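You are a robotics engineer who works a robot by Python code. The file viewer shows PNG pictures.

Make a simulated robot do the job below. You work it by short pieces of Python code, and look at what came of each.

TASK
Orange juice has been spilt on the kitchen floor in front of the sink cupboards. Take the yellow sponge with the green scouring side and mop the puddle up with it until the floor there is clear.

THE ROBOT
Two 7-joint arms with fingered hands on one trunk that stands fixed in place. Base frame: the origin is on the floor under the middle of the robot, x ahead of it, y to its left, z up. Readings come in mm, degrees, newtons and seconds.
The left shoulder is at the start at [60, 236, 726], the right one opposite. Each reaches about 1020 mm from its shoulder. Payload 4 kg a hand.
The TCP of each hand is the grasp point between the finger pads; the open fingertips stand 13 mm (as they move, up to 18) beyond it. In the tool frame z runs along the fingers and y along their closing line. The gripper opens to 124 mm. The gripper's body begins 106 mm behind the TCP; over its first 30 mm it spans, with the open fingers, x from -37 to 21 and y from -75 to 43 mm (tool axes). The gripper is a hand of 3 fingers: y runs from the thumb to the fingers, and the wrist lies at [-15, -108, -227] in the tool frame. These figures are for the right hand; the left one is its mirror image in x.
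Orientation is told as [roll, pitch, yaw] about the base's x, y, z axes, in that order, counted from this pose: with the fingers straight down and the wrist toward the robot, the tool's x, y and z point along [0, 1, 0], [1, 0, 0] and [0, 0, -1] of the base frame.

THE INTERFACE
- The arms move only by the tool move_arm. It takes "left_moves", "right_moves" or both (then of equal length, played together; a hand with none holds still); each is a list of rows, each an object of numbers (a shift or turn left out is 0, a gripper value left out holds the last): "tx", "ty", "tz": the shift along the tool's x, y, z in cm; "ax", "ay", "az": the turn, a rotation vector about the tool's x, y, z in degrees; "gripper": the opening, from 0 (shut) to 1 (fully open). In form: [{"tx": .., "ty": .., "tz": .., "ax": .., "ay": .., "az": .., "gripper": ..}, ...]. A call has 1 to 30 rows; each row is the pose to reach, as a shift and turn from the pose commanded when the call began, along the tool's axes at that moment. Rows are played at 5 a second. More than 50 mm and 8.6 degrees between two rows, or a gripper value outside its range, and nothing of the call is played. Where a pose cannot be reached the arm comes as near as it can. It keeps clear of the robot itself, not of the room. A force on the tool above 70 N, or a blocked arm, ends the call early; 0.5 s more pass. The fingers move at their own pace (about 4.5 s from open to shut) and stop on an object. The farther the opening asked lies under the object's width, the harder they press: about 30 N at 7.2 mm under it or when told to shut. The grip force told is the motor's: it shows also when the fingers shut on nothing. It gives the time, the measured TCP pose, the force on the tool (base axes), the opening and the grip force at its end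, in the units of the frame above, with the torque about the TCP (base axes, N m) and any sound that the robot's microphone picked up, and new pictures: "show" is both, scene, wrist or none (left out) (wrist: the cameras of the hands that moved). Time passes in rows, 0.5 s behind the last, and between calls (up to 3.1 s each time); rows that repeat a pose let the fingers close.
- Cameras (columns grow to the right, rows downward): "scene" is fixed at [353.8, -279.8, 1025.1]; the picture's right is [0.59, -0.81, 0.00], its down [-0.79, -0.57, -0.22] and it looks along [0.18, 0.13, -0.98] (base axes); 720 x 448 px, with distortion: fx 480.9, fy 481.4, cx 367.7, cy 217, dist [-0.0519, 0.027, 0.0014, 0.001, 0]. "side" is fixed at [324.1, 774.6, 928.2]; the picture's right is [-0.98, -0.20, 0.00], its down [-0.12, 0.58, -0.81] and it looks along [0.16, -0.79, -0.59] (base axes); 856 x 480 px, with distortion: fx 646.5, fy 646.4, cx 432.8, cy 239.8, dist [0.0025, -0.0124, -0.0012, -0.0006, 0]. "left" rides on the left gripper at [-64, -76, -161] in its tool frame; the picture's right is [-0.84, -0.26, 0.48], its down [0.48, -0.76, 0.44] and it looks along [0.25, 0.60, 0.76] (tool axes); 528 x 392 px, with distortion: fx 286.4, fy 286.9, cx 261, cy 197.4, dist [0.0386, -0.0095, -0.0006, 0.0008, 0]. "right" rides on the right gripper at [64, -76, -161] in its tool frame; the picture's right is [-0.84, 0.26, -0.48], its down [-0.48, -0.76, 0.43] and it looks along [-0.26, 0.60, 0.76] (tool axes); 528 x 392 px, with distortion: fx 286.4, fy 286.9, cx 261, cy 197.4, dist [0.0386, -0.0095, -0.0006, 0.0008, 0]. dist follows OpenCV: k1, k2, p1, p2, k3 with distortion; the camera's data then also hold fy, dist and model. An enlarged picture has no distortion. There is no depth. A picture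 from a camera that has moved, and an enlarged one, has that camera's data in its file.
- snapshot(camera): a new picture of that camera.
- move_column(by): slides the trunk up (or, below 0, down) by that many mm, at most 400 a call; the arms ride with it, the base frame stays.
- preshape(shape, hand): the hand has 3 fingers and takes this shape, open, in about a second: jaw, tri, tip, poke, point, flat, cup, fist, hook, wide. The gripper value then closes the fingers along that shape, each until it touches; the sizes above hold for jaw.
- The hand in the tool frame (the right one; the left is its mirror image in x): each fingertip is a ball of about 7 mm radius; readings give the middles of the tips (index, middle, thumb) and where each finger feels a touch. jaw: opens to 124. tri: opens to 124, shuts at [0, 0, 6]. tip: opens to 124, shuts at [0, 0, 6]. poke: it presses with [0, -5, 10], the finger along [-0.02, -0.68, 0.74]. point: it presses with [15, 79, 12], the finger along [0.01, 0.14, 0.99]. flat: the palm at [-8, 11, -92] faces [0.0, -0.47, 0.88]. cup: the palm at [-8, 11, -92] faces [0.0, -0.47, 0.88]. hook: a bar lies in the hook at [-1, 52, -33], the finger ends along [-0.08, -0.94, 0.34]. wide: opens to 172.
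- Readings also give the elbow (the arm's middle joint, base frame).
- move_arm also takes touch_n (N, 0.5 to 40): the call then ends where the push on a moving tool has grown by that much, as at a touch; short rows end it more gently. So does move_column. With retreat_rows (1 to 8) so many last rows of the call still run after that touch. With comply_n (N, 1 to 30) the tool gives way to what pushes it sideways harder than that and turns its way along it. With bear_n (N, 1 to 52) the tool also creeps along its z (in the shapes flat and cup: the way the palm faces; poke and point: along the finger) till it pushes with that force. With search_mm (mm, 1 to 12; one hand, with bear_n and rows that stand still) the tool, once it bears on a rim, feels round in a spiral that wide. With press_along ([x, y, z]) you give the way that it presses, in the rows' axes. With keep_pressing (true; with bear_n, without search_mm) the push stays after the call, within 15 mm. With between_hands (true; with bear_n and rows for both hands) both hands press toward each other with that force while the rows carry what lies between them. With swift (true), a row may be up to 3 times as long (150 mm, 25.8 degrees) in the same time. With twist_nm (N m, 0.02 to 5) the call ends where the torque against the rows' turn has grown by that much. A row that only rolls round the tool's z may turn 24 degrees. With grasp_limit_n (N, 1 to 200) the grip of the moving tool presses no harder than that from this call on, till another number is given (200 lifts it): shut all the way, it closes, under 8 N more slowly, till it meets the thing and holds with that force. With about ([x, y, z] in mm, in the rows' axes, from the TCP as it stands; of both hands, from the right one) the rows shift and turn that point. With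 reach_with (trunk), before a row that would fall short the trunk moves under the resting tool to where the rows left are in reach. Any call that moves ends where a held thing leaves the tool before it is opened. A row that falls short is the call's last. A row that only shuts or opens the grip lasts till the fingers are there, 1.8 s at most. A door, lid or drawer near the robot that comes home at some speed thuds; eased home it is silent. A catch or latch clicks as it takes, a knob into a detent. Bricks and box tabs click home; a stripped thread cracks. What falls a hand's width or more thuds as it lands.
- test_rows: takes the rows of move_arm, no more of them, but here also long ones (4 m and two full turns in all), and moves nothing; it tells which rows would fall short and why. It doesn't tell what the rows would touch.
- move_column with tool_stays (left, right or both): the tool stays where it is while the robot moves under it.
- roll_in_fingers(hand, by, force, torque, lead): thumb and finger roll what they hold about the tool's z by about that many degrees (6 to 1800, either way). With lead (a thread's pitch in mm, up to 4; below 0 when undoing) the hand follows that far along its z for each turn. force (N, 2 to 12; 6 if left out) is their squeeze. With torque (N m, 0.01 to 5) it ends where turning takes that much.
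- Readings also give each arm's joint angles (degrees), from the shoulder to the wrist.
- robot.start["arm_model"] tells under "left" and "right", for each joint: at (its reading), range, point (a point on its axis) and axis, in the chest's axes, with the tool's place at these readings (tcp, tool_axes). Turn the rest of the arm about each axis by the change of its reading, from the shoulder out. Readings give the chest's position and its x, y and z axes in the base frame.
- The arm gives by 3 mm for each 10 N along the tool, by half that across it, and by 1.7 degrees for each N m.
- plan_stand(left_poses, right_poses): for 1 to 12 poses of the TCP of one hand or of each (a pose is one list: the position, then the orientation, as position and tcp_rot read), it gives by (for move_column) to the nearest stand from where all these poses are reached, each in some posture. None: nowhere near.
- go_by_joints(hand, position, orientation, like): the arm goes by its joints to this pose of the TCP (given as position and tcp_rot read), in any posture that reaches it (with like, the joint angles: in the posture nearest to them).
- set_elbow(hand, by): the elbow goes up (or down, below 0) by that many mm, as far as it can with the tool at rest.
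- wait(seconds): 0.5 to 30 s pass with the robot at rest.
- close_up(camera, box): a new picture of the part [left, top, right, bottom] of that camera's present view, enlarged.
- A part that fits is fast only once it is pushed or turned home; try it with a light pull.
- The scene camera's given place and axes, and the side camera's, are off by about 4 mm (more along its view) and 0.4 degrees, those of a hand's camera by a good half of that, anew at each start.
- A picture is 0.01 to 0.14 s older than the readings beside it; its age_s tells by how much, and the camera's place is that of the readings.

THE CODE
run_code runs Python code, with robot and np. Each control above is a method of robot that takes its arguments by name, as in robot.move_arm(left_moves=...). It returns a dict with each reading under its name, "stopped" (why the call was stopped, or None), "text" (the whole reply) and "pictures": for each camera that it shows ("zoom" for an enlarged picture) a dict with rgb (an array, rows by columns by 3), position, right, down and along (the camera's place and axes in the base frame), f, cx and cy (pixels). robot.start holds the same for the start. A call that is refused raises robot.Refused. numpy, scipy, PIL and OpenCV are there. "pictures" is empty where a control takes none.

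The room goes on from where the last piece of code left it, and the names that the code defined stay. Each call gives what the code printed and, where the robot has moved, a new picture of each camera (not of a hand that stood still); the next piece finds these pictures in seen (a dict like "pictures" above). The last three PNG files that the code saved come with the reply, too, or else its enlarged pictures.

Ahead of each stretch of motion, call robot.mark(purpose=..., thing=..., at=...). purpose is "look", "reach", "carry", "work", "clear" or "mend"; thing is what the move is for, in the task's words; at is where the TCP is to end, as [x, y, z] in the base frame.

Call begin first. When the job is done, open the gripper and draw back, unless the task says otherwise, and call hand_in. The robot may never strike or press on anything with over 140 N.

Request:
begin()

```text
The code runs in /workdir/runs/start0.
clock: 0.0
left_position: [712.7, 0.4, 278.0]
left_tcp_rot: [0.1, 0.2, 0.0]
left_force: [-0.2, -0.1, -0.1]
left_wrist_torque: [-0.01, 0.03, 0.01]
left_width: 123.5
left_finger_force: 0.1
left_shape: jaw
left_fingertips: [[-8.6, 68.3, 5.3], [8.7, 69.0, 5.0], [-0.1, -68.7, 2.1]]
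left_joint angles: [-22.6, 77.6, -12.6, 83.5, 59.1, -19.8, -45.8]
left_elbow: [431.3, 116.0, 820.5]
right_position: [467.9, -582.9, 208.3]
right_tcp_rot: [0.2, 0.1, 0.1]
right_force: [0.3, 0.3, -0.3]
right_wrist_torque: [0.0, -0.01, 0.02]
right_width: 123.7
right_finger_force: 0.1
right_shape: jaw
right_fingertips: [[6.7, 69.3, 5.2], [-9.7, 68.7, 5.2], [0.4, -69.2, 1.8]]
right_joint angles: [56.8, 57.3, 1.5, 100.5, -54.4, -24.0, -4.8]
right_elbow: [258.4, -579.0, 792.2]
trunk travel left (down, up): [-89.0, 501.0]
chest position: [3.7, -1.5, 725.7]
chest axes: [[1.0, 0.0002, -0.0023], [-0.0002, 1.0, 0.0017], [0.0023, -0.0017, 1.0]]
at 0 s; pictures: scene, right, left, side
```

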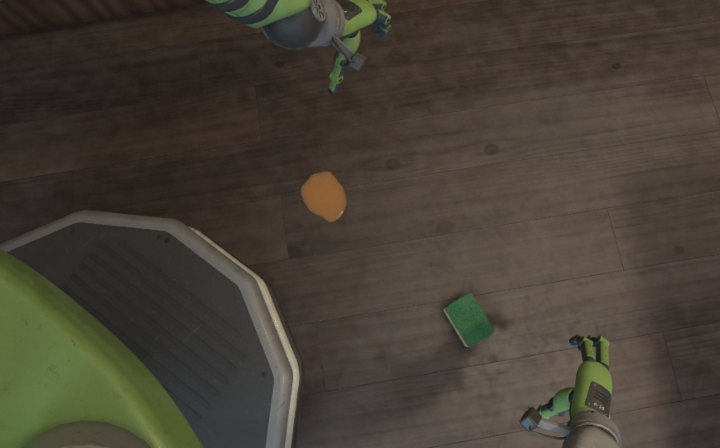

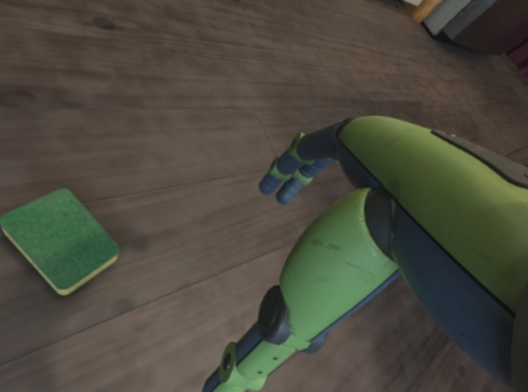

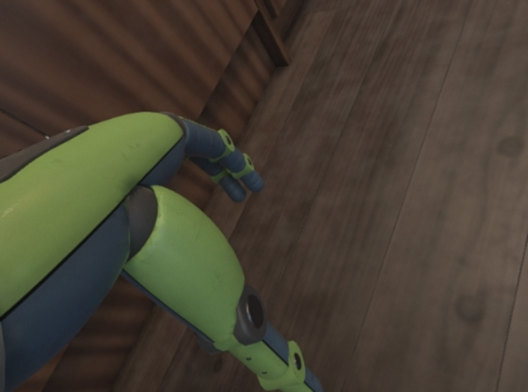

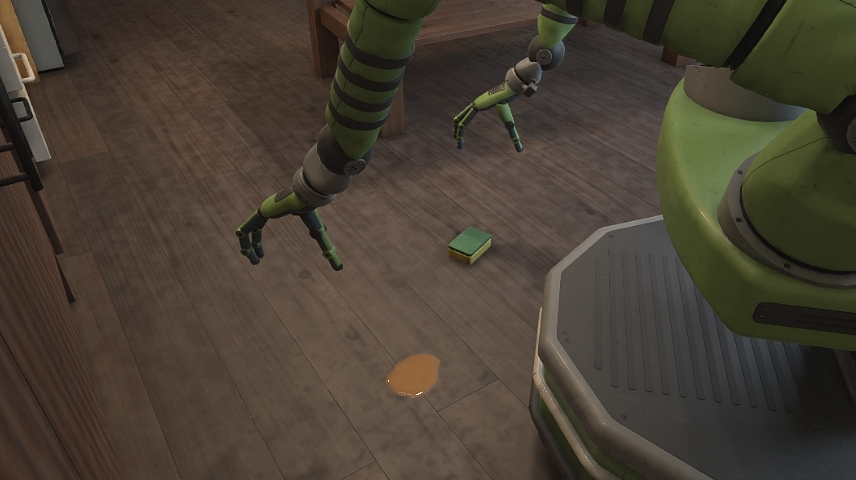

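```python
from PIL import Image
s=robot.start
print(s.keys())
for k,p in s['pictures'].items(): print(k,{a:b for a,b in p.items() if a!='rgb'})
Z={}
for name,cam,box in [('sp_scene','scene',[420,275,520,365]),('sp_side','side',[425,210,515,280]),('sp_right','right',[0,170,150,320])]:
    r=robot.close_up(camera=cam,box=box); p=r['pictures']['zoom']; Z[name]=p
    print(name,p['rgb'].shape,{a:b for a,b in p.items() if a!='rgb'})
    Image.fromarray(p['rgb']).save(name+'.png')
print(s['arm_model'])
```

```text
dict_keys(['stopped', 'text', 'clock', 'left_position', 'left_tcp_rot', 'left_force', 'left_wrist_torque', 'left_width', 'left_finger_force', 'left_shape', 'left_fingertips', 'left_joint angles', 'left_elbow', 'right_position', 'right_tcp_rot', 'right_force', 'right_wrist_torque', 'right_width', 'right_finger_force', 'right_shape', 'right_fingertips', 'right_joint angles', 'right_elbow', 'trunk travel left (down, up)', 'chest position', 'chest axes', 'pictures', 'arm_model'])
scene {'position': array([ 353.8, -279.8, 1025.1]), 'right': array([ 0.5853, -0.8108,  0.    ]), 'down': array([-0.7907, -0.5707, -0.2216]), 'along': array([ 0.1796,  0.1297, -0.9751]), 'f': 480.9, 'cx': 367.7, 'cy': 217.0, 'fy': 481.4, 'dist': array([-0.0519,  0.027 ,  0.0014,  0.001 ,  0.    ]), 'model': 'radial', 'age_s': 0.068}
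right {'position': array([ 392. , -517.4,  369.2]), 'right': array([ 0.2576, -0.8374,  0.4821]), 'down': array([-0.7602, -0.4836, -0.4339]), 'along': array([ 0.5965, -0.2546, -0.7612]), 'f': 286.4, 'cx': 261.0, 'cy': 197.4, 'fy': 286.9, 'dist': array([ 0.0386, -0.0095, -0.0006,  0.0008,  0.    ]), 'model': 'radial', 'age_s': 0.046}
left {'position': array([636.7, -64.6, 439.7]), 'right': array([-0.2568, -0.8375, -0.4824]), 'down': array([-0.7609,  0.4829, -0.4333]), 'along': array([ 0.5958,  0.2558, -0.7613]), 'f': 286.4, 'cx': 261.0, 'cy': 197.4, 'fy': 286.9, 'dist': array([ 0.0386, -0.0095, -0.0006,  0.0008,  0.    ]), 'model': 'radial', 'age_s': 0.033}
side {'position': array([324.1, 774.6, 928.2]), 'right': array([-0.9796, -0.2008,  0.    ]), 'down': array([-0.1183,  0.5774, -0.8078]), 'along': array([ 0.1622, -0.7914, -0.5894]), 'f': 646.5, 'cx': 432.8, 'cy': 239.8, 'fy': 646.4, 'dist': array([ 0.0025, -0.0124, -0.0012, -0.0006,  0.    ]), 'model': 'radial', 'age_s': 0.056}
sp_scene (450, 720, 3) {'position': array([ 353.8, -279.8, 1025.1]), 'right': array([ 0.5853, -0.8108,  0.    ]), 'down': array([-0.7907, -0.5707, -0.2216]), 'along': array([ 0.1796,  0.1297, -0.9751]), 'f': 2379.8, 'cx': -149.2, 'cy': -286.8, 'age_s': 0.068}
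sp_side (479, 856, 3) {'position': array([324.1, 774.6, 928.2]), 'right': array([-0.9796, -0.2008,  0.    ]), 'down': array([-0.1183,  0.5774, -0.8078]), 'along': array([ 0.1622, -0.7914, -0.5894]), 'f': 4425.5, 'cx': 173.3, 'cy': 203.7, 'age_s': 0.056}
sp_right (393, 528, 3) {'position': array([ 392. , -517.4,  369.2]), 'right': array([ 0.2576, -0.8374,  0.4821]), 'down': array([-0.7602, -0.4836, -0.4339]), 'along': array([ 0.5965, -0.2546, -0.7612]), 'f': 758.1, 'cx': 692.9, 'cy': 71.9, 'age_s': 0.046}
{'left': {'at': [-22.59, 77.56, -12.63, 83.49, 59.13, -19.81, -45.76], 'range': [[-129.0, 129.0], [-84.0, 118.0], [-147.0, 147.0], [2.0, 147.0], [-164.0, 164.0], [-115.0, 115.0], [-172.0, 172.0]], 'point': [[58.7, 177.5, -161.5], [58.3, 236.8, 0.0], [165.8, 203.7, 39.8], [427.5, 117.9, 95.9], [506.6, 78.9, 7.1], [602.7, 17.1, -218.2], [645.1, 16.9, -273.9]], 'axis': [[-0.0022, 0.3445, 0.9388], [0.3849, 0.8667, -0.3172], [-0.9008, 0.278, -0.3335], [0.3317, 0.9363, -0.1154], [-0.3806, 0.2448, 0.8918], [-0.5708, 0.6966, -0.4348], [-0.6046, 0.0018, 0.7965]], 'slides': [False, False, False, False, False, False, False], 'tcp': [711.1, 1.4, -444.5], 'tool_axes': [[-0.0002, 1.0, -0.0024], [1.0, 0.0002, 0.0035], [0.0035, -0.0024, -1.0]]}, 'right': {'at': [56.81, 57.29, 1.48, 100.52, -54.44, -23.97, -4.82], 'range': [[-129.0, 129.0], [-84.0, 118.0], [-147.0, 147.0], [2.0, 147.0], [-164.0, 164.0], [-115.0, 115.0], [-172.0, 172.0]], 'point': [[58.7, -175.6, -160.9], [58.3, -234.4, 0.8], [113.2, -335.3, 32.9], [253.7, -575.7, 70.8], [301.1, -605.5, -41.2], [359.2, -597.4, -286.9], [401.6, -597.5, -342.6]], 'axis': [[0.0022, 0.3413, -0.94], [0.8365, 0.5145, 0.1887], [0.4599, -0.8463, 0.2687], [0.8285, 0.5179, 0.213], [0.2301, 0.032, -0.9727], [0.0665, 0.9966, 0.0485], [0.6047, -0.0016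, -0.7965]], 'slides': [False, False, False, False, False, False, False], 'tcp': [467.6, -582.8, -513.2], 'tool_axes': [[-0.0005, 1.0, -0.0024], [1.0, 0.0005, 0.0036], [0.0036, -0.0023, -1.0]]}}
at 0 s; pictures: sp_scene.png, sp_side.png, sp_right.png
```

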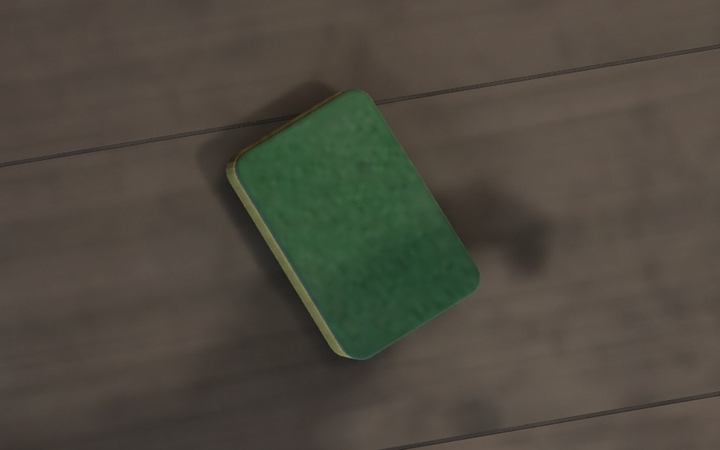

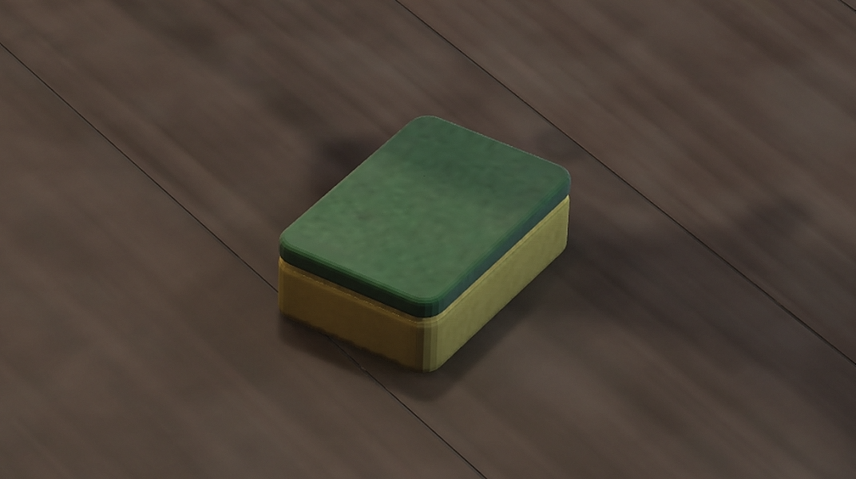

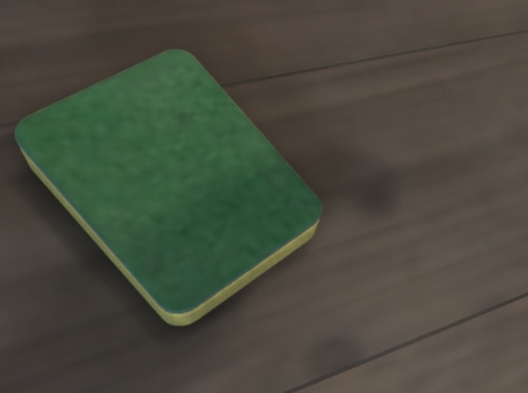

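```python
import cv2
from scipy.spatial.transform import Rotation as Rot
np.set_printoptions(precision=1,suppress=True,linewidth=160)
def ray(p,u,v):
    if 'dist' in p:
        K=np.array([[p['f'],0,p['cx']],[0,p.get('fy',p['f']),p['cy']],[0,0,1]])
        x,y=cv2.undistortPoints(np.array([[[u,v]]],float),K,np.array(p['dist']))[0,0]
    else: x,y=(u-p['cx'])/p['f'],(v-p['cy'])/p['f']
    d=x*np.array(p['right'])+y*np.array(p['down'])+np.array(p['along'])
    return np.array(p['position'],float),d/np.linalg.norm(d)
def onz(p,u,v,z=0):
    o,d=ray(p,u,v); return o+d*(z-o[2])/d[2]
def tri(*obs):
    A=np.zeros((3,3));b=np.zeros(3);L=[]
    for p,u,v in obs:
        o,d=ray(p,u,v);M=np.eye(3)-np.outer(d,d);A+=M;b+=M@o;L.append((M,o))
    x=np.linalg.solve(A,b);return x,[round(np.linalg.norm(M@(x-o)),1) for M,o in L]
def proj(p,X):
    d=np.array(X,float)-p['position'];x,y=d@p['right']/(d@p['along']),d@p['down']/(d@p['along'])
    if 'dist' in p:
        k1,k2,p1,p2,k3=p['dist'];r2=x*x+y*y;k=1+k1*r2+k2*r2*r2
        x,y=x*k+2*p1*x*y+p2*(r2+2*x*x),y*k+p1*(r2+2*y*y)+2*p2*x*y
    return np.array([x*p['f']+p['cx'],y*p.get('fy',p['f'])+p['cy']])
a,b,c=Z['sp_scene'],Z['sp_side'],Z['sp_right']
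# virtual sharp corners of top
cs=[((231,162),(432,308),(8,127)),((361,83),(272,243),(181,42)),((486,284),(425,110),(329,214)),((352,366),(579,171),(175,321))]
for q in cs:
    print(tri((a,*q[0]),(b,*q[1]),(c,*q[2])), onz(a,*q[0],32),onz(b,*q[1],32),onz(c,*q[2],32))
print(onz(b,430,373,0),onz(b,280,311,0),onz(b,567,245,0))
for name,cam,box in [('pu_scene','scene',[270,150,380,240]),('pu_side','side',[360,335,470,415])]:
    r=robot.close_up(camera=cam,box=box); p=r['pictures']['zoom']; Z[name]=p
    Image.fromarray(p['rgb']).save(name+'.png')
    im=p['rgb'].astype(int); m=((im[...,0]-im[...,2])>60).astype(np.uint8)
    cn=max(cv2.findContours(m,cv2.RETR_EXTERNAL,cv2.CHAIN_APPROX_NONE)[0],key=cv2.contourArea)[:,0]
    P=np.array([onz(p,u,v,1) for u,v in cn]); Z[name+'_P']=P
    print(name,P.min(0),P.max(0),P.mean(0),cv2.contourArea(P[:,:2].astype(np.float32)))
```

```text
(array([ 475.4, -387.2,   31.7]), [np.float64(2.5), np.float64(1.3), np.float64(2.3)]) [ 474.9 -384.7   32. ] [ 474.6 -388.3   32. ] [ 476.7 -389.3   32. ]
(array([ 533.6, -412.1,   32.3]), [np.float64(1.8), np.float64(0.6), np.float64(1.6)]) [ 533.  -410.4   32. ] [ 533.4 -413.3   32. ] [ 534.7 -413.4   32. ]
(array([ 494.7, -497.8,   34. ]), [np.float64(2.4), np.float64(0.8), np.float64(2.0)]) [ 495.  -495.8   32. ] [ 494.8 -501.7   32. ] [ 495.7 -499.6   32. ]
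(array([ 437. , -471.9,   33.7]), [np.float64(3.1), np.float64(1.1), np.float64(2.8)]) [ 436.2 -469.2   32. ] [ 436.7 -475.9   32. ] [ 438.7 -474.    32. ]
[ 475. -394.    0.] [ 531.  -417.7   -0. ] [ 439.1 -475.4    0. ]
pu_scene [483.1 -91.6   1. ] [573.7  12.6   1. ] [525.5 -38.7   1. ] 7132.767996291117
pu_side [484.6 -92.9   1. ] [574.   10.5   1. ] [525.7 -38.9   1. ] 6752.906808268377
at 0 s; pictures: pu_scene.png, pu_side.png
```

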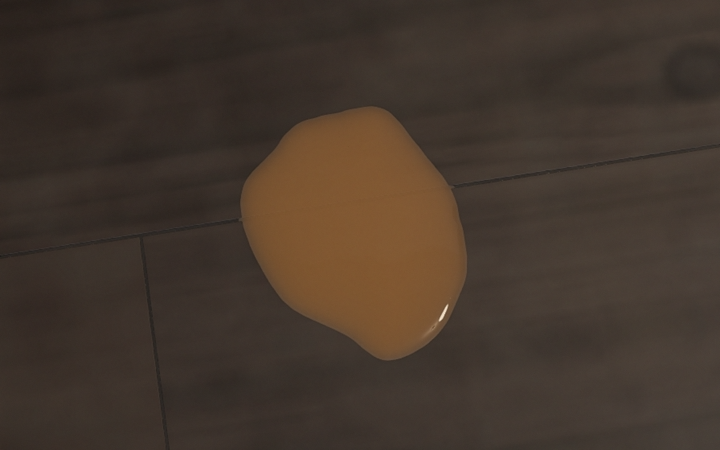

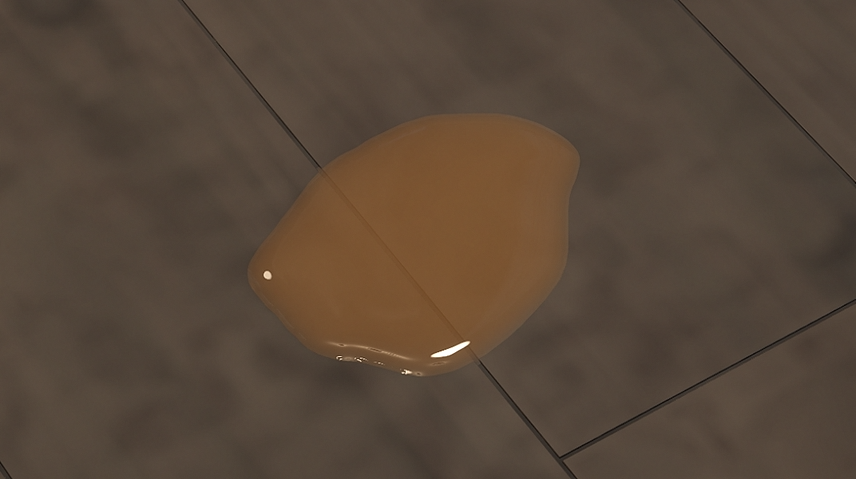

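```python
R0=np.array([[0,1,0],[1,0,0],[0,0,-1.]]).T
def RM(rpy): return Rot.from_euler('xyz',rpy,degrees=True).as_matrix()@R0
def rows_from(p0,rpy0,poses):
    Ra=RM(rpy0);out=[]
    for q in poses:
        t=Ra.T@(np.array(q[0],float)-np.array(p0,float))/10
        a=Rot.from_matrix(Ra.T@RM(q[1])).as_rotvec(degrees=True)
        d=dict(tx=float(t[0]),ty=float(t[1]),tz=float(t[2]),ax=float(a[0]),ay=float(a[1]),az=float(a[2]))
        if len(q)>2 and q[2] is not None: d['gripper']=float(q[2])
        out.append(d)
    return out
sc,sd=s['pictures']['scene'],s['pictures']['side']
for u,v in [((180,224),(541,345)),((258,281),(549,272)),((292,367),(600,229)),((80,213),(590,428))]:
    print(tri((sc,*u),(sd,*v)))
p0,r0=s['right_position'],s['right_tcp_rot']
for yaw in (-24,0,20):
    poses=[([485,-442,90],[0,0,-24]),([485,-442,26],[0,0,-24]),([490,-420,80],[0,0,-24]),([526,-140,60],[0,0,yaw]),([526,-140,25],[0,0,yaw]),([495,-100,25],[0,0,yaw]),([495,20,25],[0,0,yaw]),([560,20,25],[0,0,yaw]),([560,-100,25],[0,0,yaw])]
    print(yaw,robot.test_rows(right_moves=rows_from(p0,r0,poses))['text'])
```

```text
(array([303.8,  74.8, 237.9]), [np.float64(0.1), np.float64(0.1)])
(array([304.9, -93.7, 243.5]), [np.float64(2.3), np.float64(2.3)])
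(array([ 227.5, -221.1,  254.7]), [np.float64(7.7), np.float64(7.7)])
(array([225.8, 220.6, 249.4]), [np.float64(7.1), np.float64(7.1)])
-24 every row is in reach
right fingertips at the last pose, as now bent (base frame): [[628.0, -122.0, 20.0], [621.0, -137.0, 20.0], [498.0, -73.0, 23.0]]
0 every row is in reach
right fingertips at the last pose, as now bent (base frame): [[630.0, -93.0, 20.0], [630.0, -110.0, 20.0], [492.0, -101.0, 23.0]]
20 every row is in reach
right fingertips at the last pose, as now bent (base frame): [[624.0, -70.0, 20.0], [629.0, -86.0, 20.0], [497.0, -125.0, 23.0]]
at 0 s; pictures: scene, side
```

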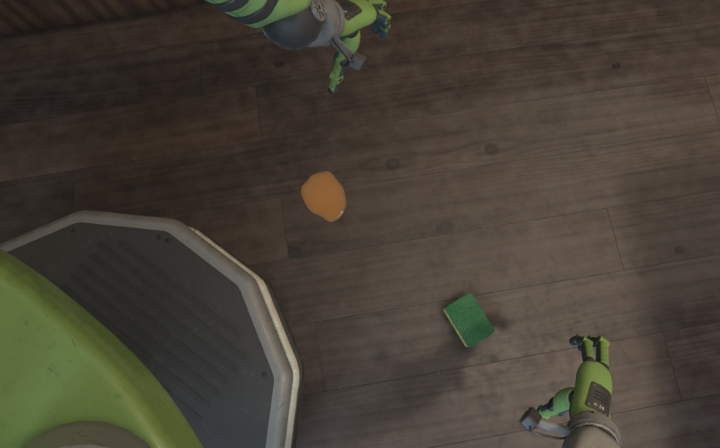

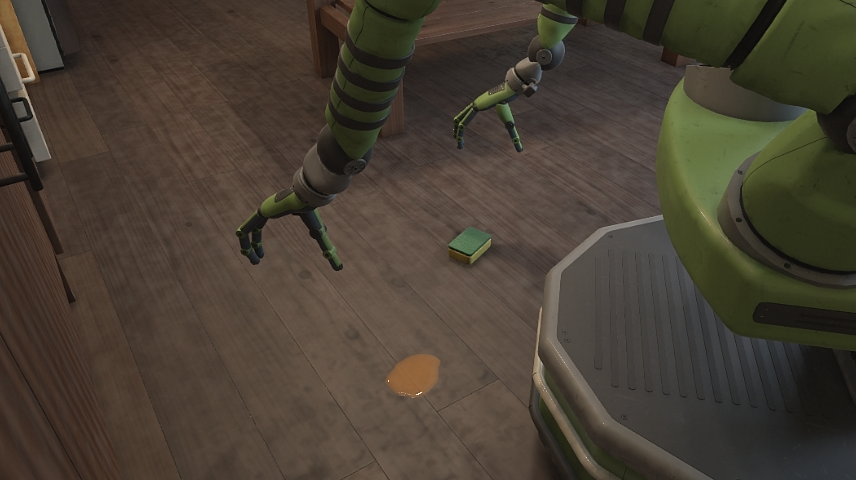

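```python
cmd=[np.array(s['right_position'],float),np.array(s['right_tcp_rot'],float)]
def go(poses,**kw):
    r=robot.move_arm(right_moves=rows_from(cmd[0],cmd[1],poses),**kw)
    if r['stopped'] is None and 'bear_n' not in kw:
        cmd[0]=np.array(poses[-1][0],float);cmd[1]=np.array(poses[-1][1],float)
    else:
        cmd[0]=np.array(r['right_position'],float);cmd[1]=np.array(r['right_tcp_rot'],float)
    print('\n'.join(l for l in r['text'].split('\n') if not l.startswith('left')))
    return r
def ease(t): return t*t*(3-2*t)
def bez(P,t):
    P=[np.array(p,float) for p in P]
    while len(P)>1: P=[a*(1-t)+b*t for a,b in zip(P[:-1],P[1:])]
    return P[0]
SP=np.array([485.5,-442.7]);YAW=-24
P=[cmd[0],[480,-490,185],[*SP,140],[*SP,62]]
n=10;r0=cmd[1].copy()
poses=[(bez(P,ease(i/n)),r0+(np.array([0,0,YAW])-r0)*ease(min(1,i/(n-2))),0.74) for i in range(1,n+1)]
robot.mark(purpose='reach',thing='yellow sponge',at=[*SP,26])
r=go(poses)
```

```text
clock: 3.5
right_position: [486.1, -444.0, 61.2]
right_tcp_rot: [-0.1, 0.1, -24.1]
right_force: [-0.5, 0.2, -1.2]
right_wrist_torque: [0.02, 0.02, -0.01]
right_width: 92.3
right_finger_force: 0.1
right_shape: jaw
right_fingertips: [[8.3, 52.7, 5.3], [-8.7, 52.9, 5.1], [0.3, -53.1, 3.8]]
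right_joint angles: [38.3, 81.6, -6.9, 96.7, -2.9, -46.7, -15.6]
right_elbow: [368.8, -475.9, 657.9]
right joints allow a turn about the tool's z of: [340.0, -330.0]
trunk travel left (down, up): [-89.0, 501.0]
chest position: [3.9, -1.2, 725.7]
chest axes: [[1.0, 0.0, -0.0026], [0.0, 1.0, 0.0013], [0.0026, -0.0013, 1.0]]
at 3 s; pictures: scene, right, side
```

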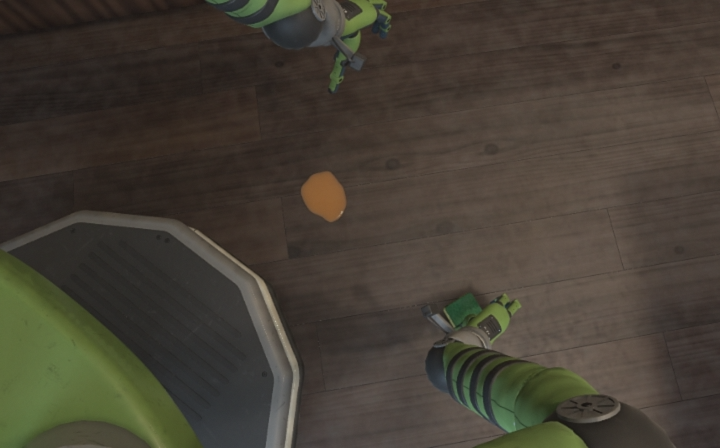

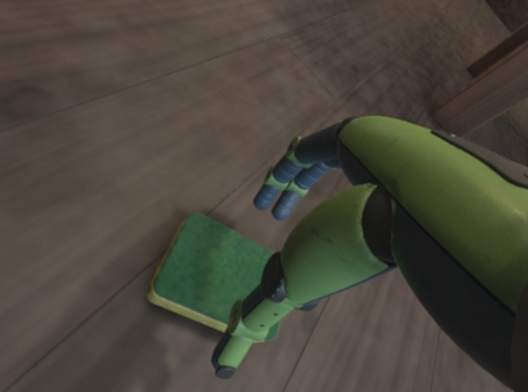

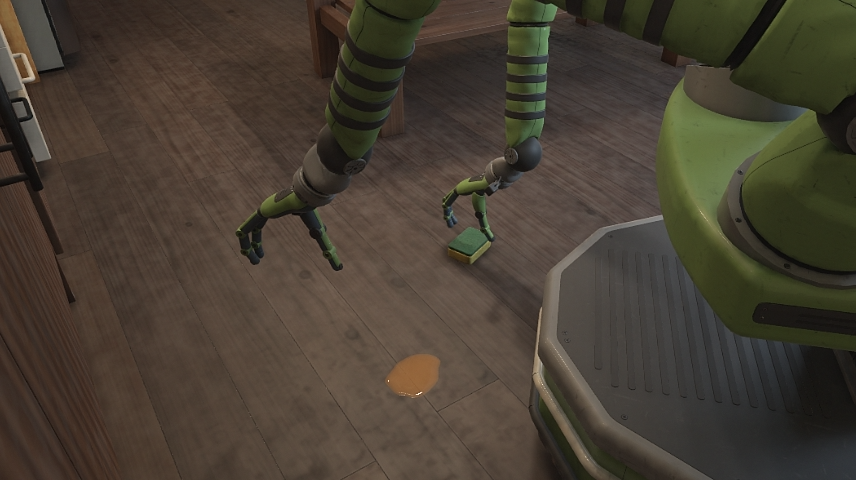

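```python
def box_pts(c,yaw,z):
    R=Rot.from_euler('z',yaw,degrees=True).as_matrix()
    return [np.array([*c,z])+R@np.array([a*31.7,b*46.7,0]) for a,b in [(1,1),(1,-1),(-1,-1),(-1,1)]]
for name,cam,box in [('a','right',[120,170,330,390]),('b','side',[420,185,520,275])]:
    p=robot.close_up(camera=cam,box=box)['pictures']['zoom'];im=p['rgb'].copy()
    for z in (0,32):
        cv2.polylines(im,[np.array([proj(p,X) for X in box_pts(SP,YAW,z)]).round().astype(np.int32)],True,(255,0,0),1)
    Image.fromarray(im).save(name+'.png')
```

```text
at 3 s; pictures: a.png, b.png
```

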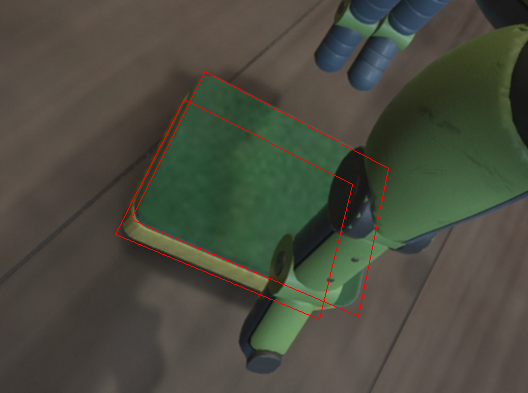

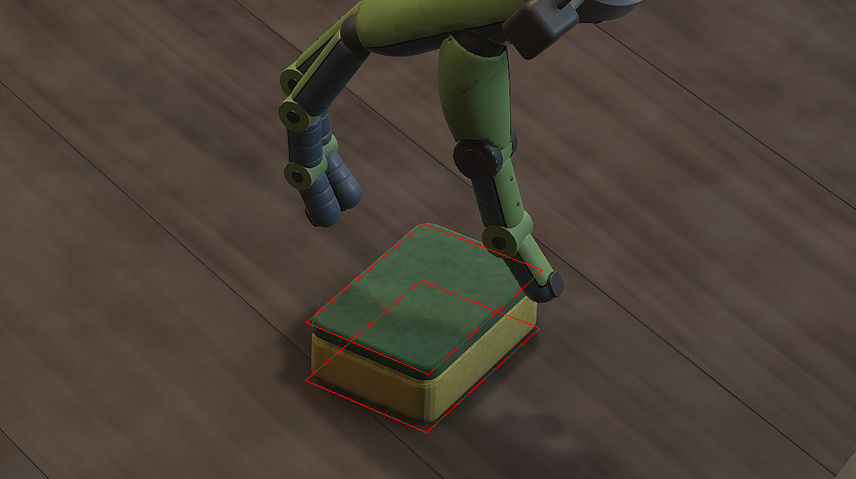

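```python
robot.mark(purpose='reach',thing='yellow sponge',at=[*SP,23])
G=SP+np.array([-1.5,1.0])
o=[0,0,YAW]
poses=[([*G,52],o,0.74),([*G,37],o,0.74),([*G,27],o,0.72),([*G,23.5],o,0.68),([*G,23.5],o,0.0)]
r=go(poses,grasp_limit_n=18)
for name,cam,box in [('a','right',[120,140,350,390]),('b','side',[420,195,520,275])]:
    p=robot.close_up(camera=cam,box=box)['pictures']['zoom'];im=p['rgb'].copy();Z['g'+name]=p
    Image.fromarray(im).save(name+'.png')
```

```text
clock: 8.3
right_position: [484.8, -443.2, 26.9]
right_tcp_rot: [-0.1, 0.2, -24.1]
right_force: [-0.6, 0.5, 4.2]
right_wrist_torque: [0.0, 0.07, -0.04]
right_width: 29.8
right_finger_force: 18.1
right_shape: jaw
right_fingertips: [[7.5, 7.6, 3.8], [-9.1, 11.4, 3.6], [-0.8, -31.5, 7.3]]
right_joint angles: [39.2, 86.6, -7.0, 90.7, -3.4, -45.7, -15.2]
right_elbow: [366.5, -470.3, 627.1]
right joints allow a turn about the tool's z of: [340.0, -330.0]
trunk travel left (down, up): [-89.0, 501.0]
chest position: [3.7, -1.1, 725.8]
chest axes: [[1.0, 0.0, -0.0024], [0.0, 1.0, 0.0011], [0.0024, -0.0011, 1.0]]
at 8 s; pictures: scene, right, side, a.png, b.png
```

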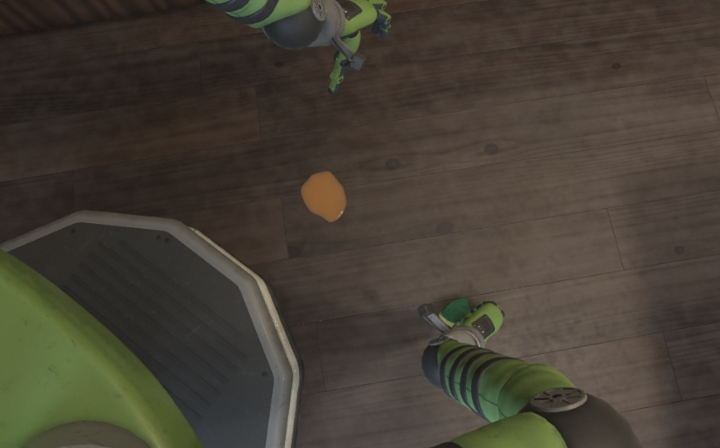

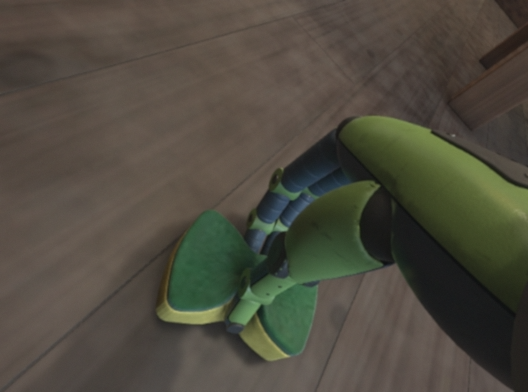

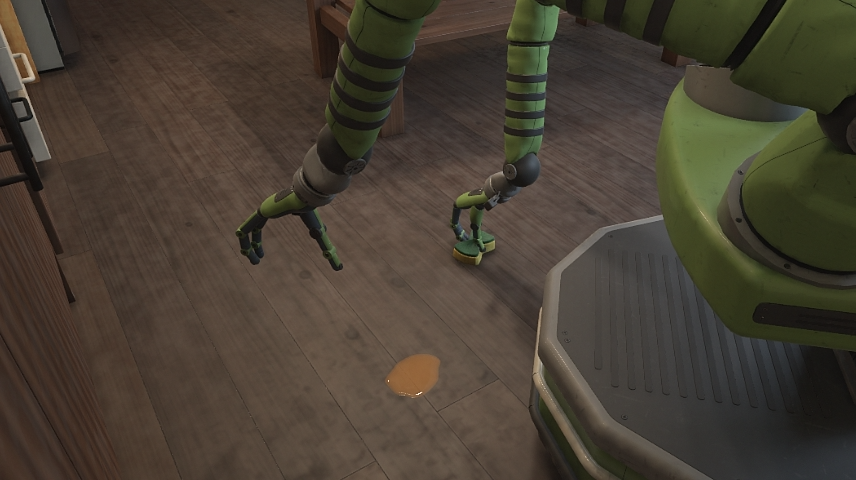

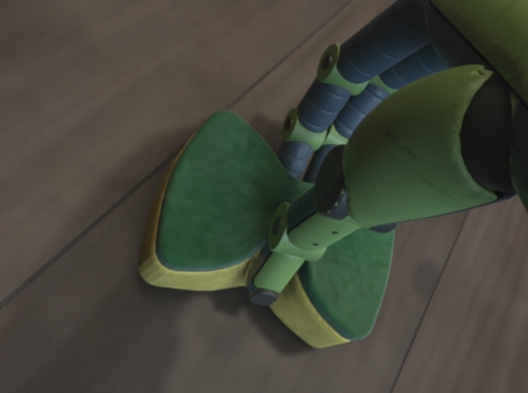

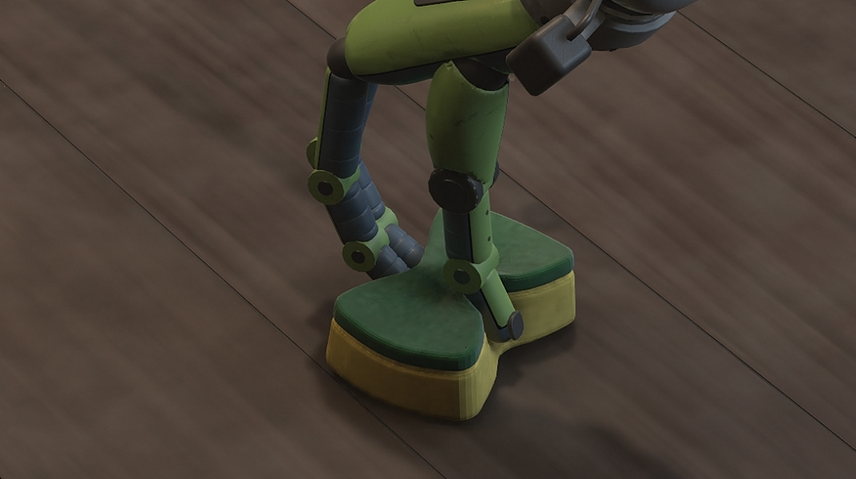

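```python
robot.mark(purpose='reach',thing='yellow sponge',at=[*G,24])
r=go([([*G,24.5],o,0.36)]*2,grasp_limit_n=8)
def zooms(lst):
    for name,cam,box in lst:
        p=robot.close_up(camera=cam,box=box)['pictures']['zoom'];Z[name]=p
        Image.fromarray(p['rgb']).save(name+'.png')
zooms([('a','right',[120,140,350,390]),('b','side',[420,195,520,275])])
```

```text
clock: 9.4
right_position: [484.3, -443.4, 26.7]
right_tcp_rot: [-0.1, 0.1, -24.1]
right_force: [-0.3, -0.3, 1.0]
right_wrist_torque: [-0.02, -0.03, -0.01]
right_width: 50.2
right_finger_force: 8.3
right_shape: jaw
right_fingertips: [[7.4, 31.3, 4.6], [-8.6, 33.1, 5.3], [-0.9, -32.1, 7.4]]
right_joint angles: [39.2, 86.6, -7.1, 90.7, -3.5, -45.8, -15.2]
right_elbow: [366.5, -470.3, 627.1]
right joints allow a turn about the tool's z of: [340.0, -330.0]
trunk travel left (down, up): [-89.0, 501.0]
chest position: [3.8, -1.2, 725.7]
chest axes: [[1.0, 0.0, -0.0025], [0.0, 1.0, 0.0012], [0.0025, -0.0012, 1.0]]
at 10 s; pictures: scene, right, side, a.png, b.png
```

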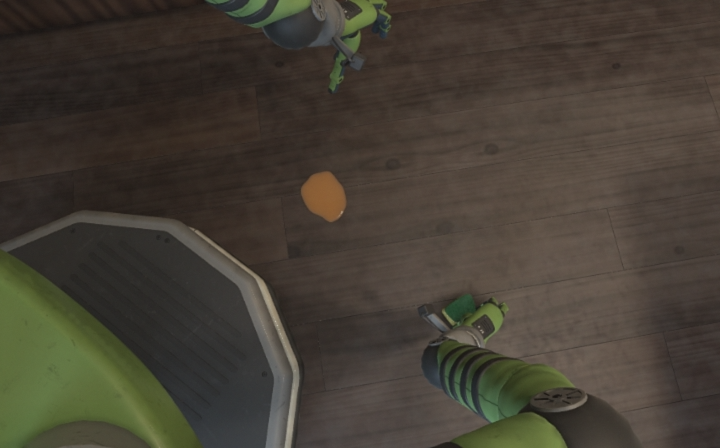

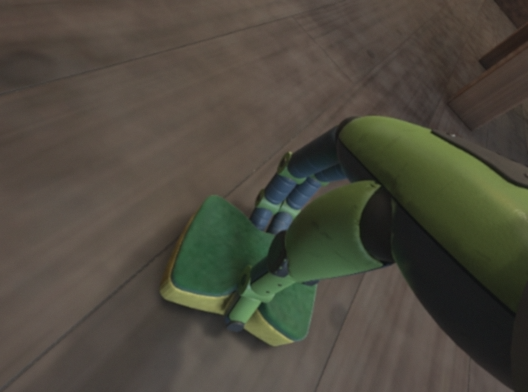

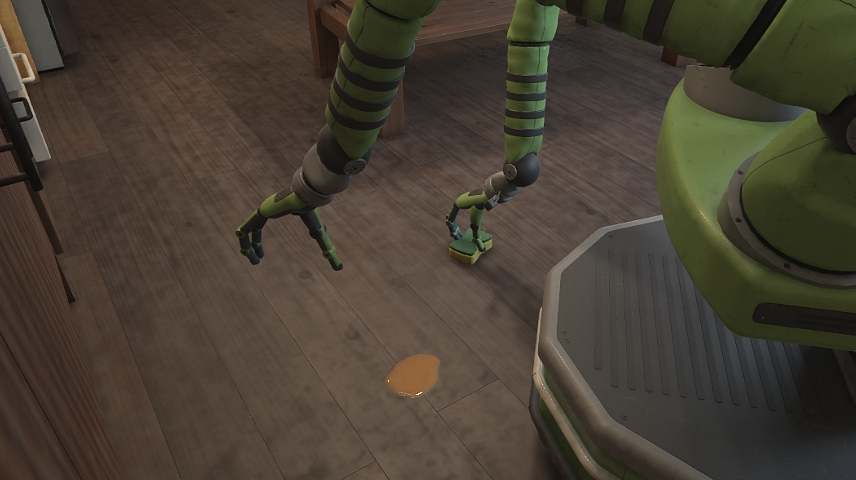

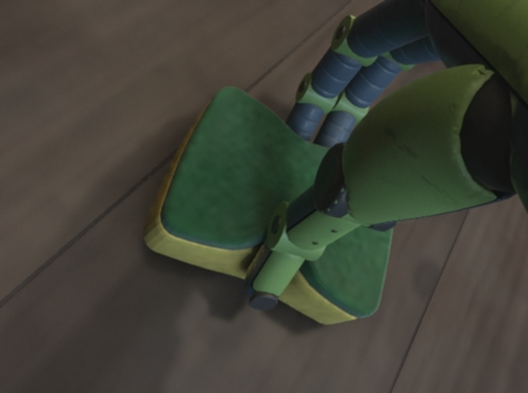

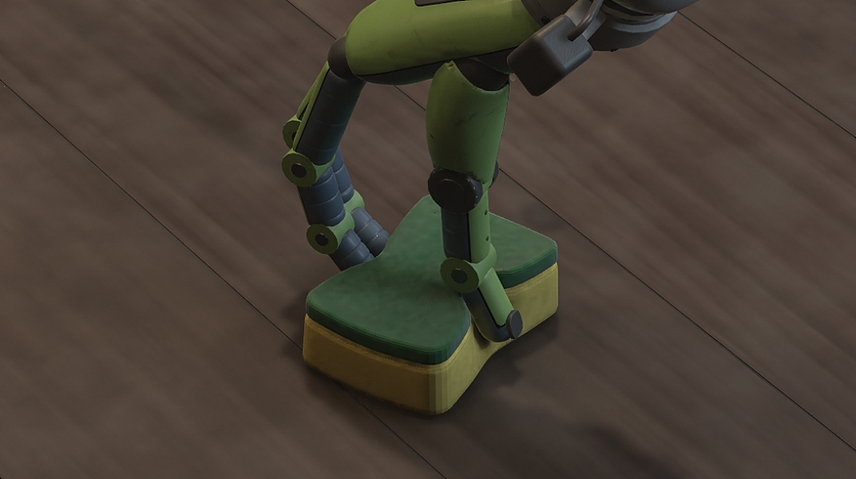

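```python
U=np.array([np.cos(np.radians(YAW)),np.sin(np.radians(YAW))]);V=np.array([-U[1],U[0]])
PC=np.array([527,-39.5])
PP=Z['pu_scene_P'][:,:2]-PC
print((PP@U).min(),(PP@U).max(),(PP@V).min(),(PP@V).max())
def W(u,v): return PC+u*U+v*V
S=W(26,-80)
P=[[*G,24.5],[*(G+[0,10]),115],[*(S+[-8,-50]),110],[*S,36]]
n=14
poses=[(bez(P,ease(i/n)),o) for i in range(1,n+1)]
print(S,max(np.linalg.norm(a[0]-b[0]) for a,b in zip(poses[:-1],poses[1:])))
t=robot.test_rows(right_moves=rows_from(cmd[0],cmd[1],poses+[([*W(u,v),22],o) for u,v in [(28,-80),(28,40),(-28,40),(-28,-50)]]))['text'];print(t)
if t.startswith('every'):
    robot.mark(purpose='carry',thing='yellow sponge',at=[*S,25])
    r=go(poses)
    zooms([('a','right',[20,100,350,390]),('b','side',[350,280,490,410])])
```

```text
-44.157847502672 39.498907623711 -56.53645678311728 53.67663281720757
[ 518.2 -123.2] 46.499757306515434
every row is in reach
right fingertips at the last pose, as now bent (base frame): [[510.0, -79.0, 17.0], [506.0, -95.0, 17.0], [455.0, -63.0, 14.0]]
clock: 13.1
right_position: [518.2, -122.4, 35.0]
right_tcp_rot: [-0.1, 0.1, -24.1]
right_force: [1.1, 0.2, 0.1]
right_wrist_torque: [0.01, 0.0, 0.03]
right_width: 45.3
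right_finger_force: 3.1
right_shape: jaw
right_fingertips: [[7.8, 28.3, 4.9], [-8.9, 30.8, 5.2], [-1.3, -31.5, 8.0]]
right_joint angles: [12.6, 101.1, 7.5, 90.0, 29.9, -61.7, -26.1]
right_elbow: [434.4, -271.5, 590.6]
right joints allow a turn about the tool's z of: [280.0, -90.0]
trunk travel left (down, up): [-89.0, 501.0]
chest position: [2.1, -0.7, 726.2]
chest axes: [[1.0, 0.0, -0.0027], [0.0, 1.0, 0.0004], [0.0027, -0.0004, 1.0]]
at 13 s; pictures: scene, right, side, a.png, b.png
```

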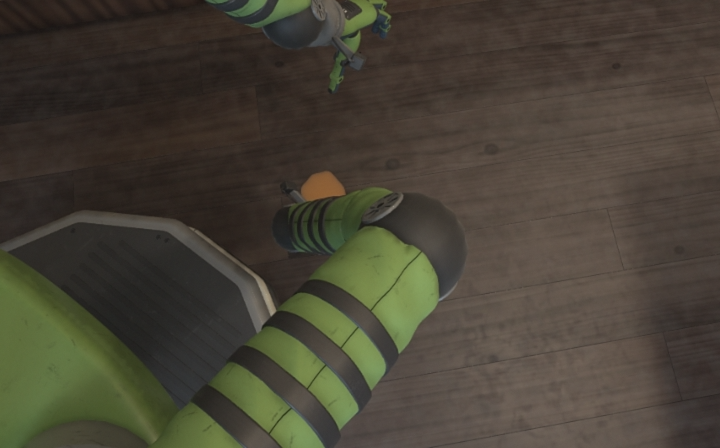

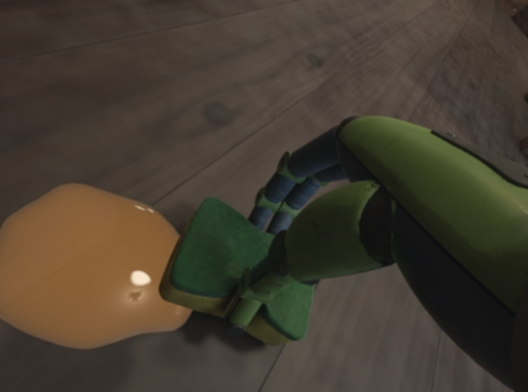

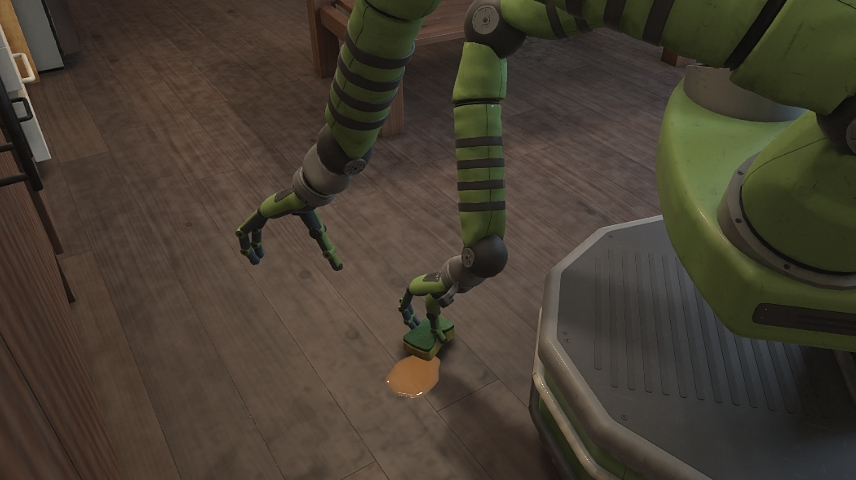

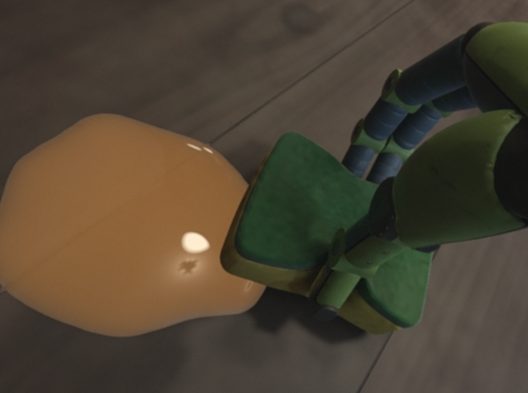

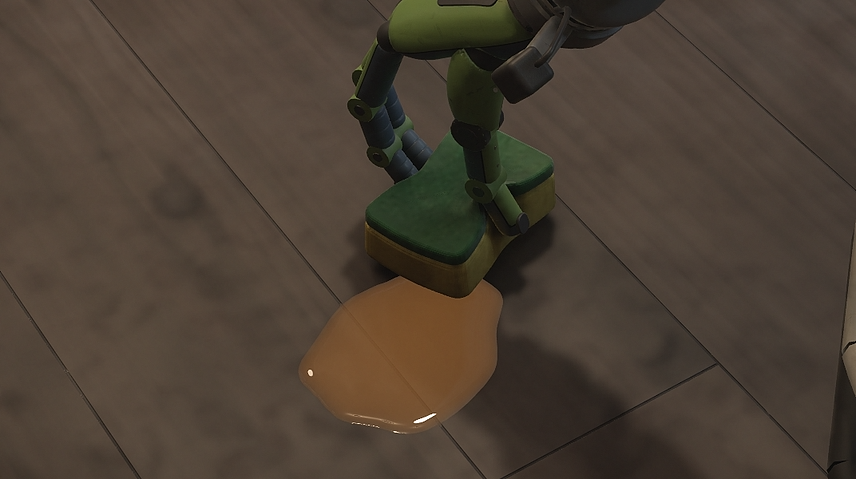

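```python
robot.mark(purpose='work',thing='puddle of orange juice',at=[*W(26,-74),23])
r=go([([*W(26,-78),31],o,0.31),([*W(26,-76),27],o,0.31),([*W(26,-74),24.5],o,0.31),([*W(26,-74),23],o,0.31)],grasp_limit_n=9)
zooms([('a','right',[20,100,350,390]),('b','side',[350,280,490,410])])
```

```text
clock: 14.5
right_position: [523.2, -118.3, 24.1]
right_tcp_rot: [-0.1, 0.1, -24.1]
right_force: [-0.4, -1.8, 3.8]
right_wrist_torque: [0.02, 0.01, -0.01]
right_width: 40.5
right_finger_force: 6.8
right_shape: jaw
right_fingertips: [[7.3, 24.1, 5.1], [-8.7, 27.2, 4.1], [-0.4, -28.4, 7.9]]
right_joint angles: [12.3, 102.8, 7.4, 87.0, 30.2, -60.6, -26.6]
right_elbow: [432.5, -265.5, 581.3]
right joints allow a turn about the tool's z of: [300.0, -80.0]
trunk travel left (down, up): [-89.0, 501.0]
chest position: [1.9, -0.7, 726.2]
chest axes: [[1.0, -0.0001, -0.0025], [0.0001, 1.0, 0.0004], [0.0025, -0.0004, 1.0]]
at 14 s; pictures: scene, right, side, a.png, b.png
```

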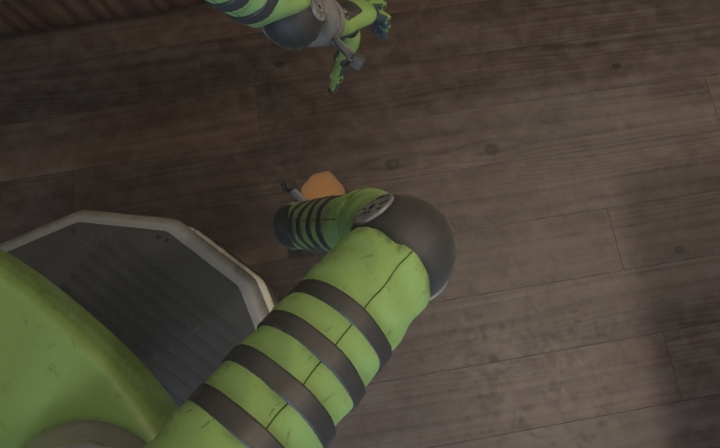

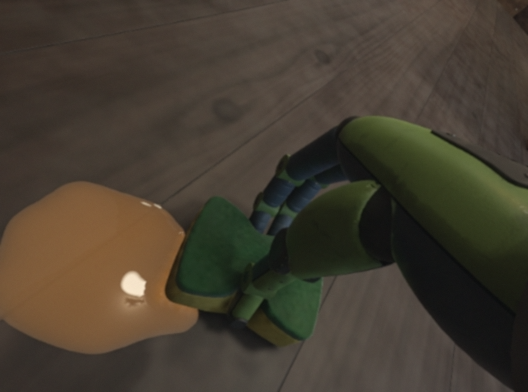

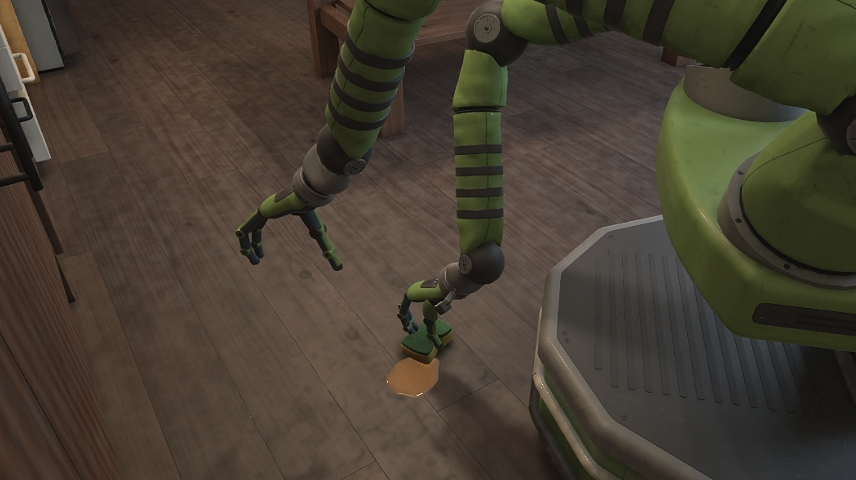

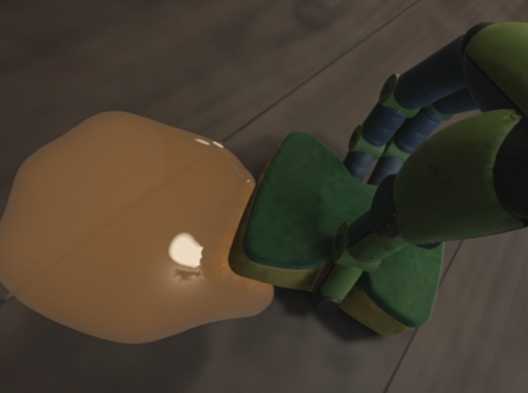

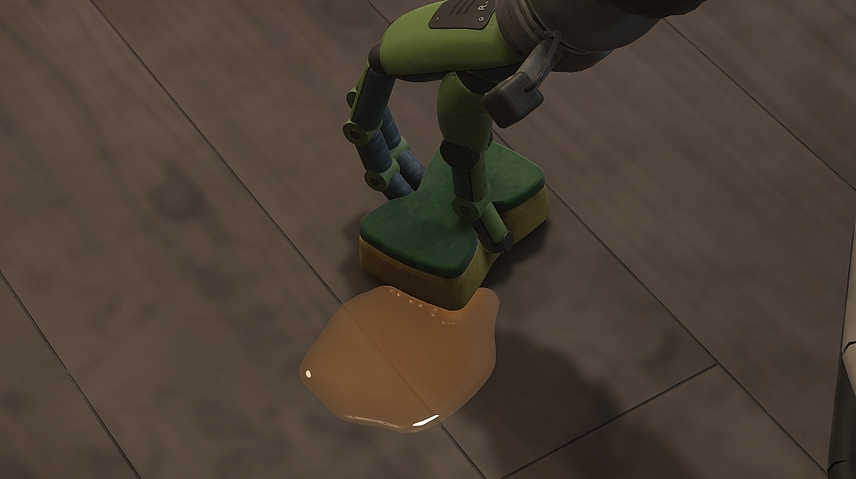

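```python
robot.mark(purpose='work',thing='puddle of orange juice',at=[*W(24,40),23])
n=20
poses=[([*W(26-2*i/n,-74+114*i/n),23],o) for i in range(1,n+1)]
r=go(poses)
zooms([('a','right',[20,100,400,390]),('b','side',[330,290,490,430])])
```

```text
clock: 19.2
right_position: [567.3, -15.7, 27.1]
right_tcp_rot: [-0.4, -0.2, -24.1]
right_force: [-3.4, -7.4, 11.3]
right_wrist_torque: [-0.07, 0.08, 0.06]
right_width: 37.6
right_finger_force: 6.2
right_shape: jaw
right_fingertips: [[7.7, 23.8, 3.8], [-9.1, 26.4, 5.1], [-3.5, -27.8, 7.3]]
right_joint angles: [2.9, 109.2, 14.6, 72.0, 42.3, -58.6, -37.1]
right_elbow: [421.7, -188.8, 569.7]
right joints allow a turn about the tool's z of: [50.0, -140.0]
trunk travel left (down, up): [-89.0, 501.0]
chest position: [1.7, -0.5, 726.1]
chest axes: [[1.0, -0.0001, -0.0023], [0.0001, 1.0, 0.0001], [0.0023, -0.0001, 1.0]]
at 19 s; pictures: scene, right, side, a.png, b.png
```

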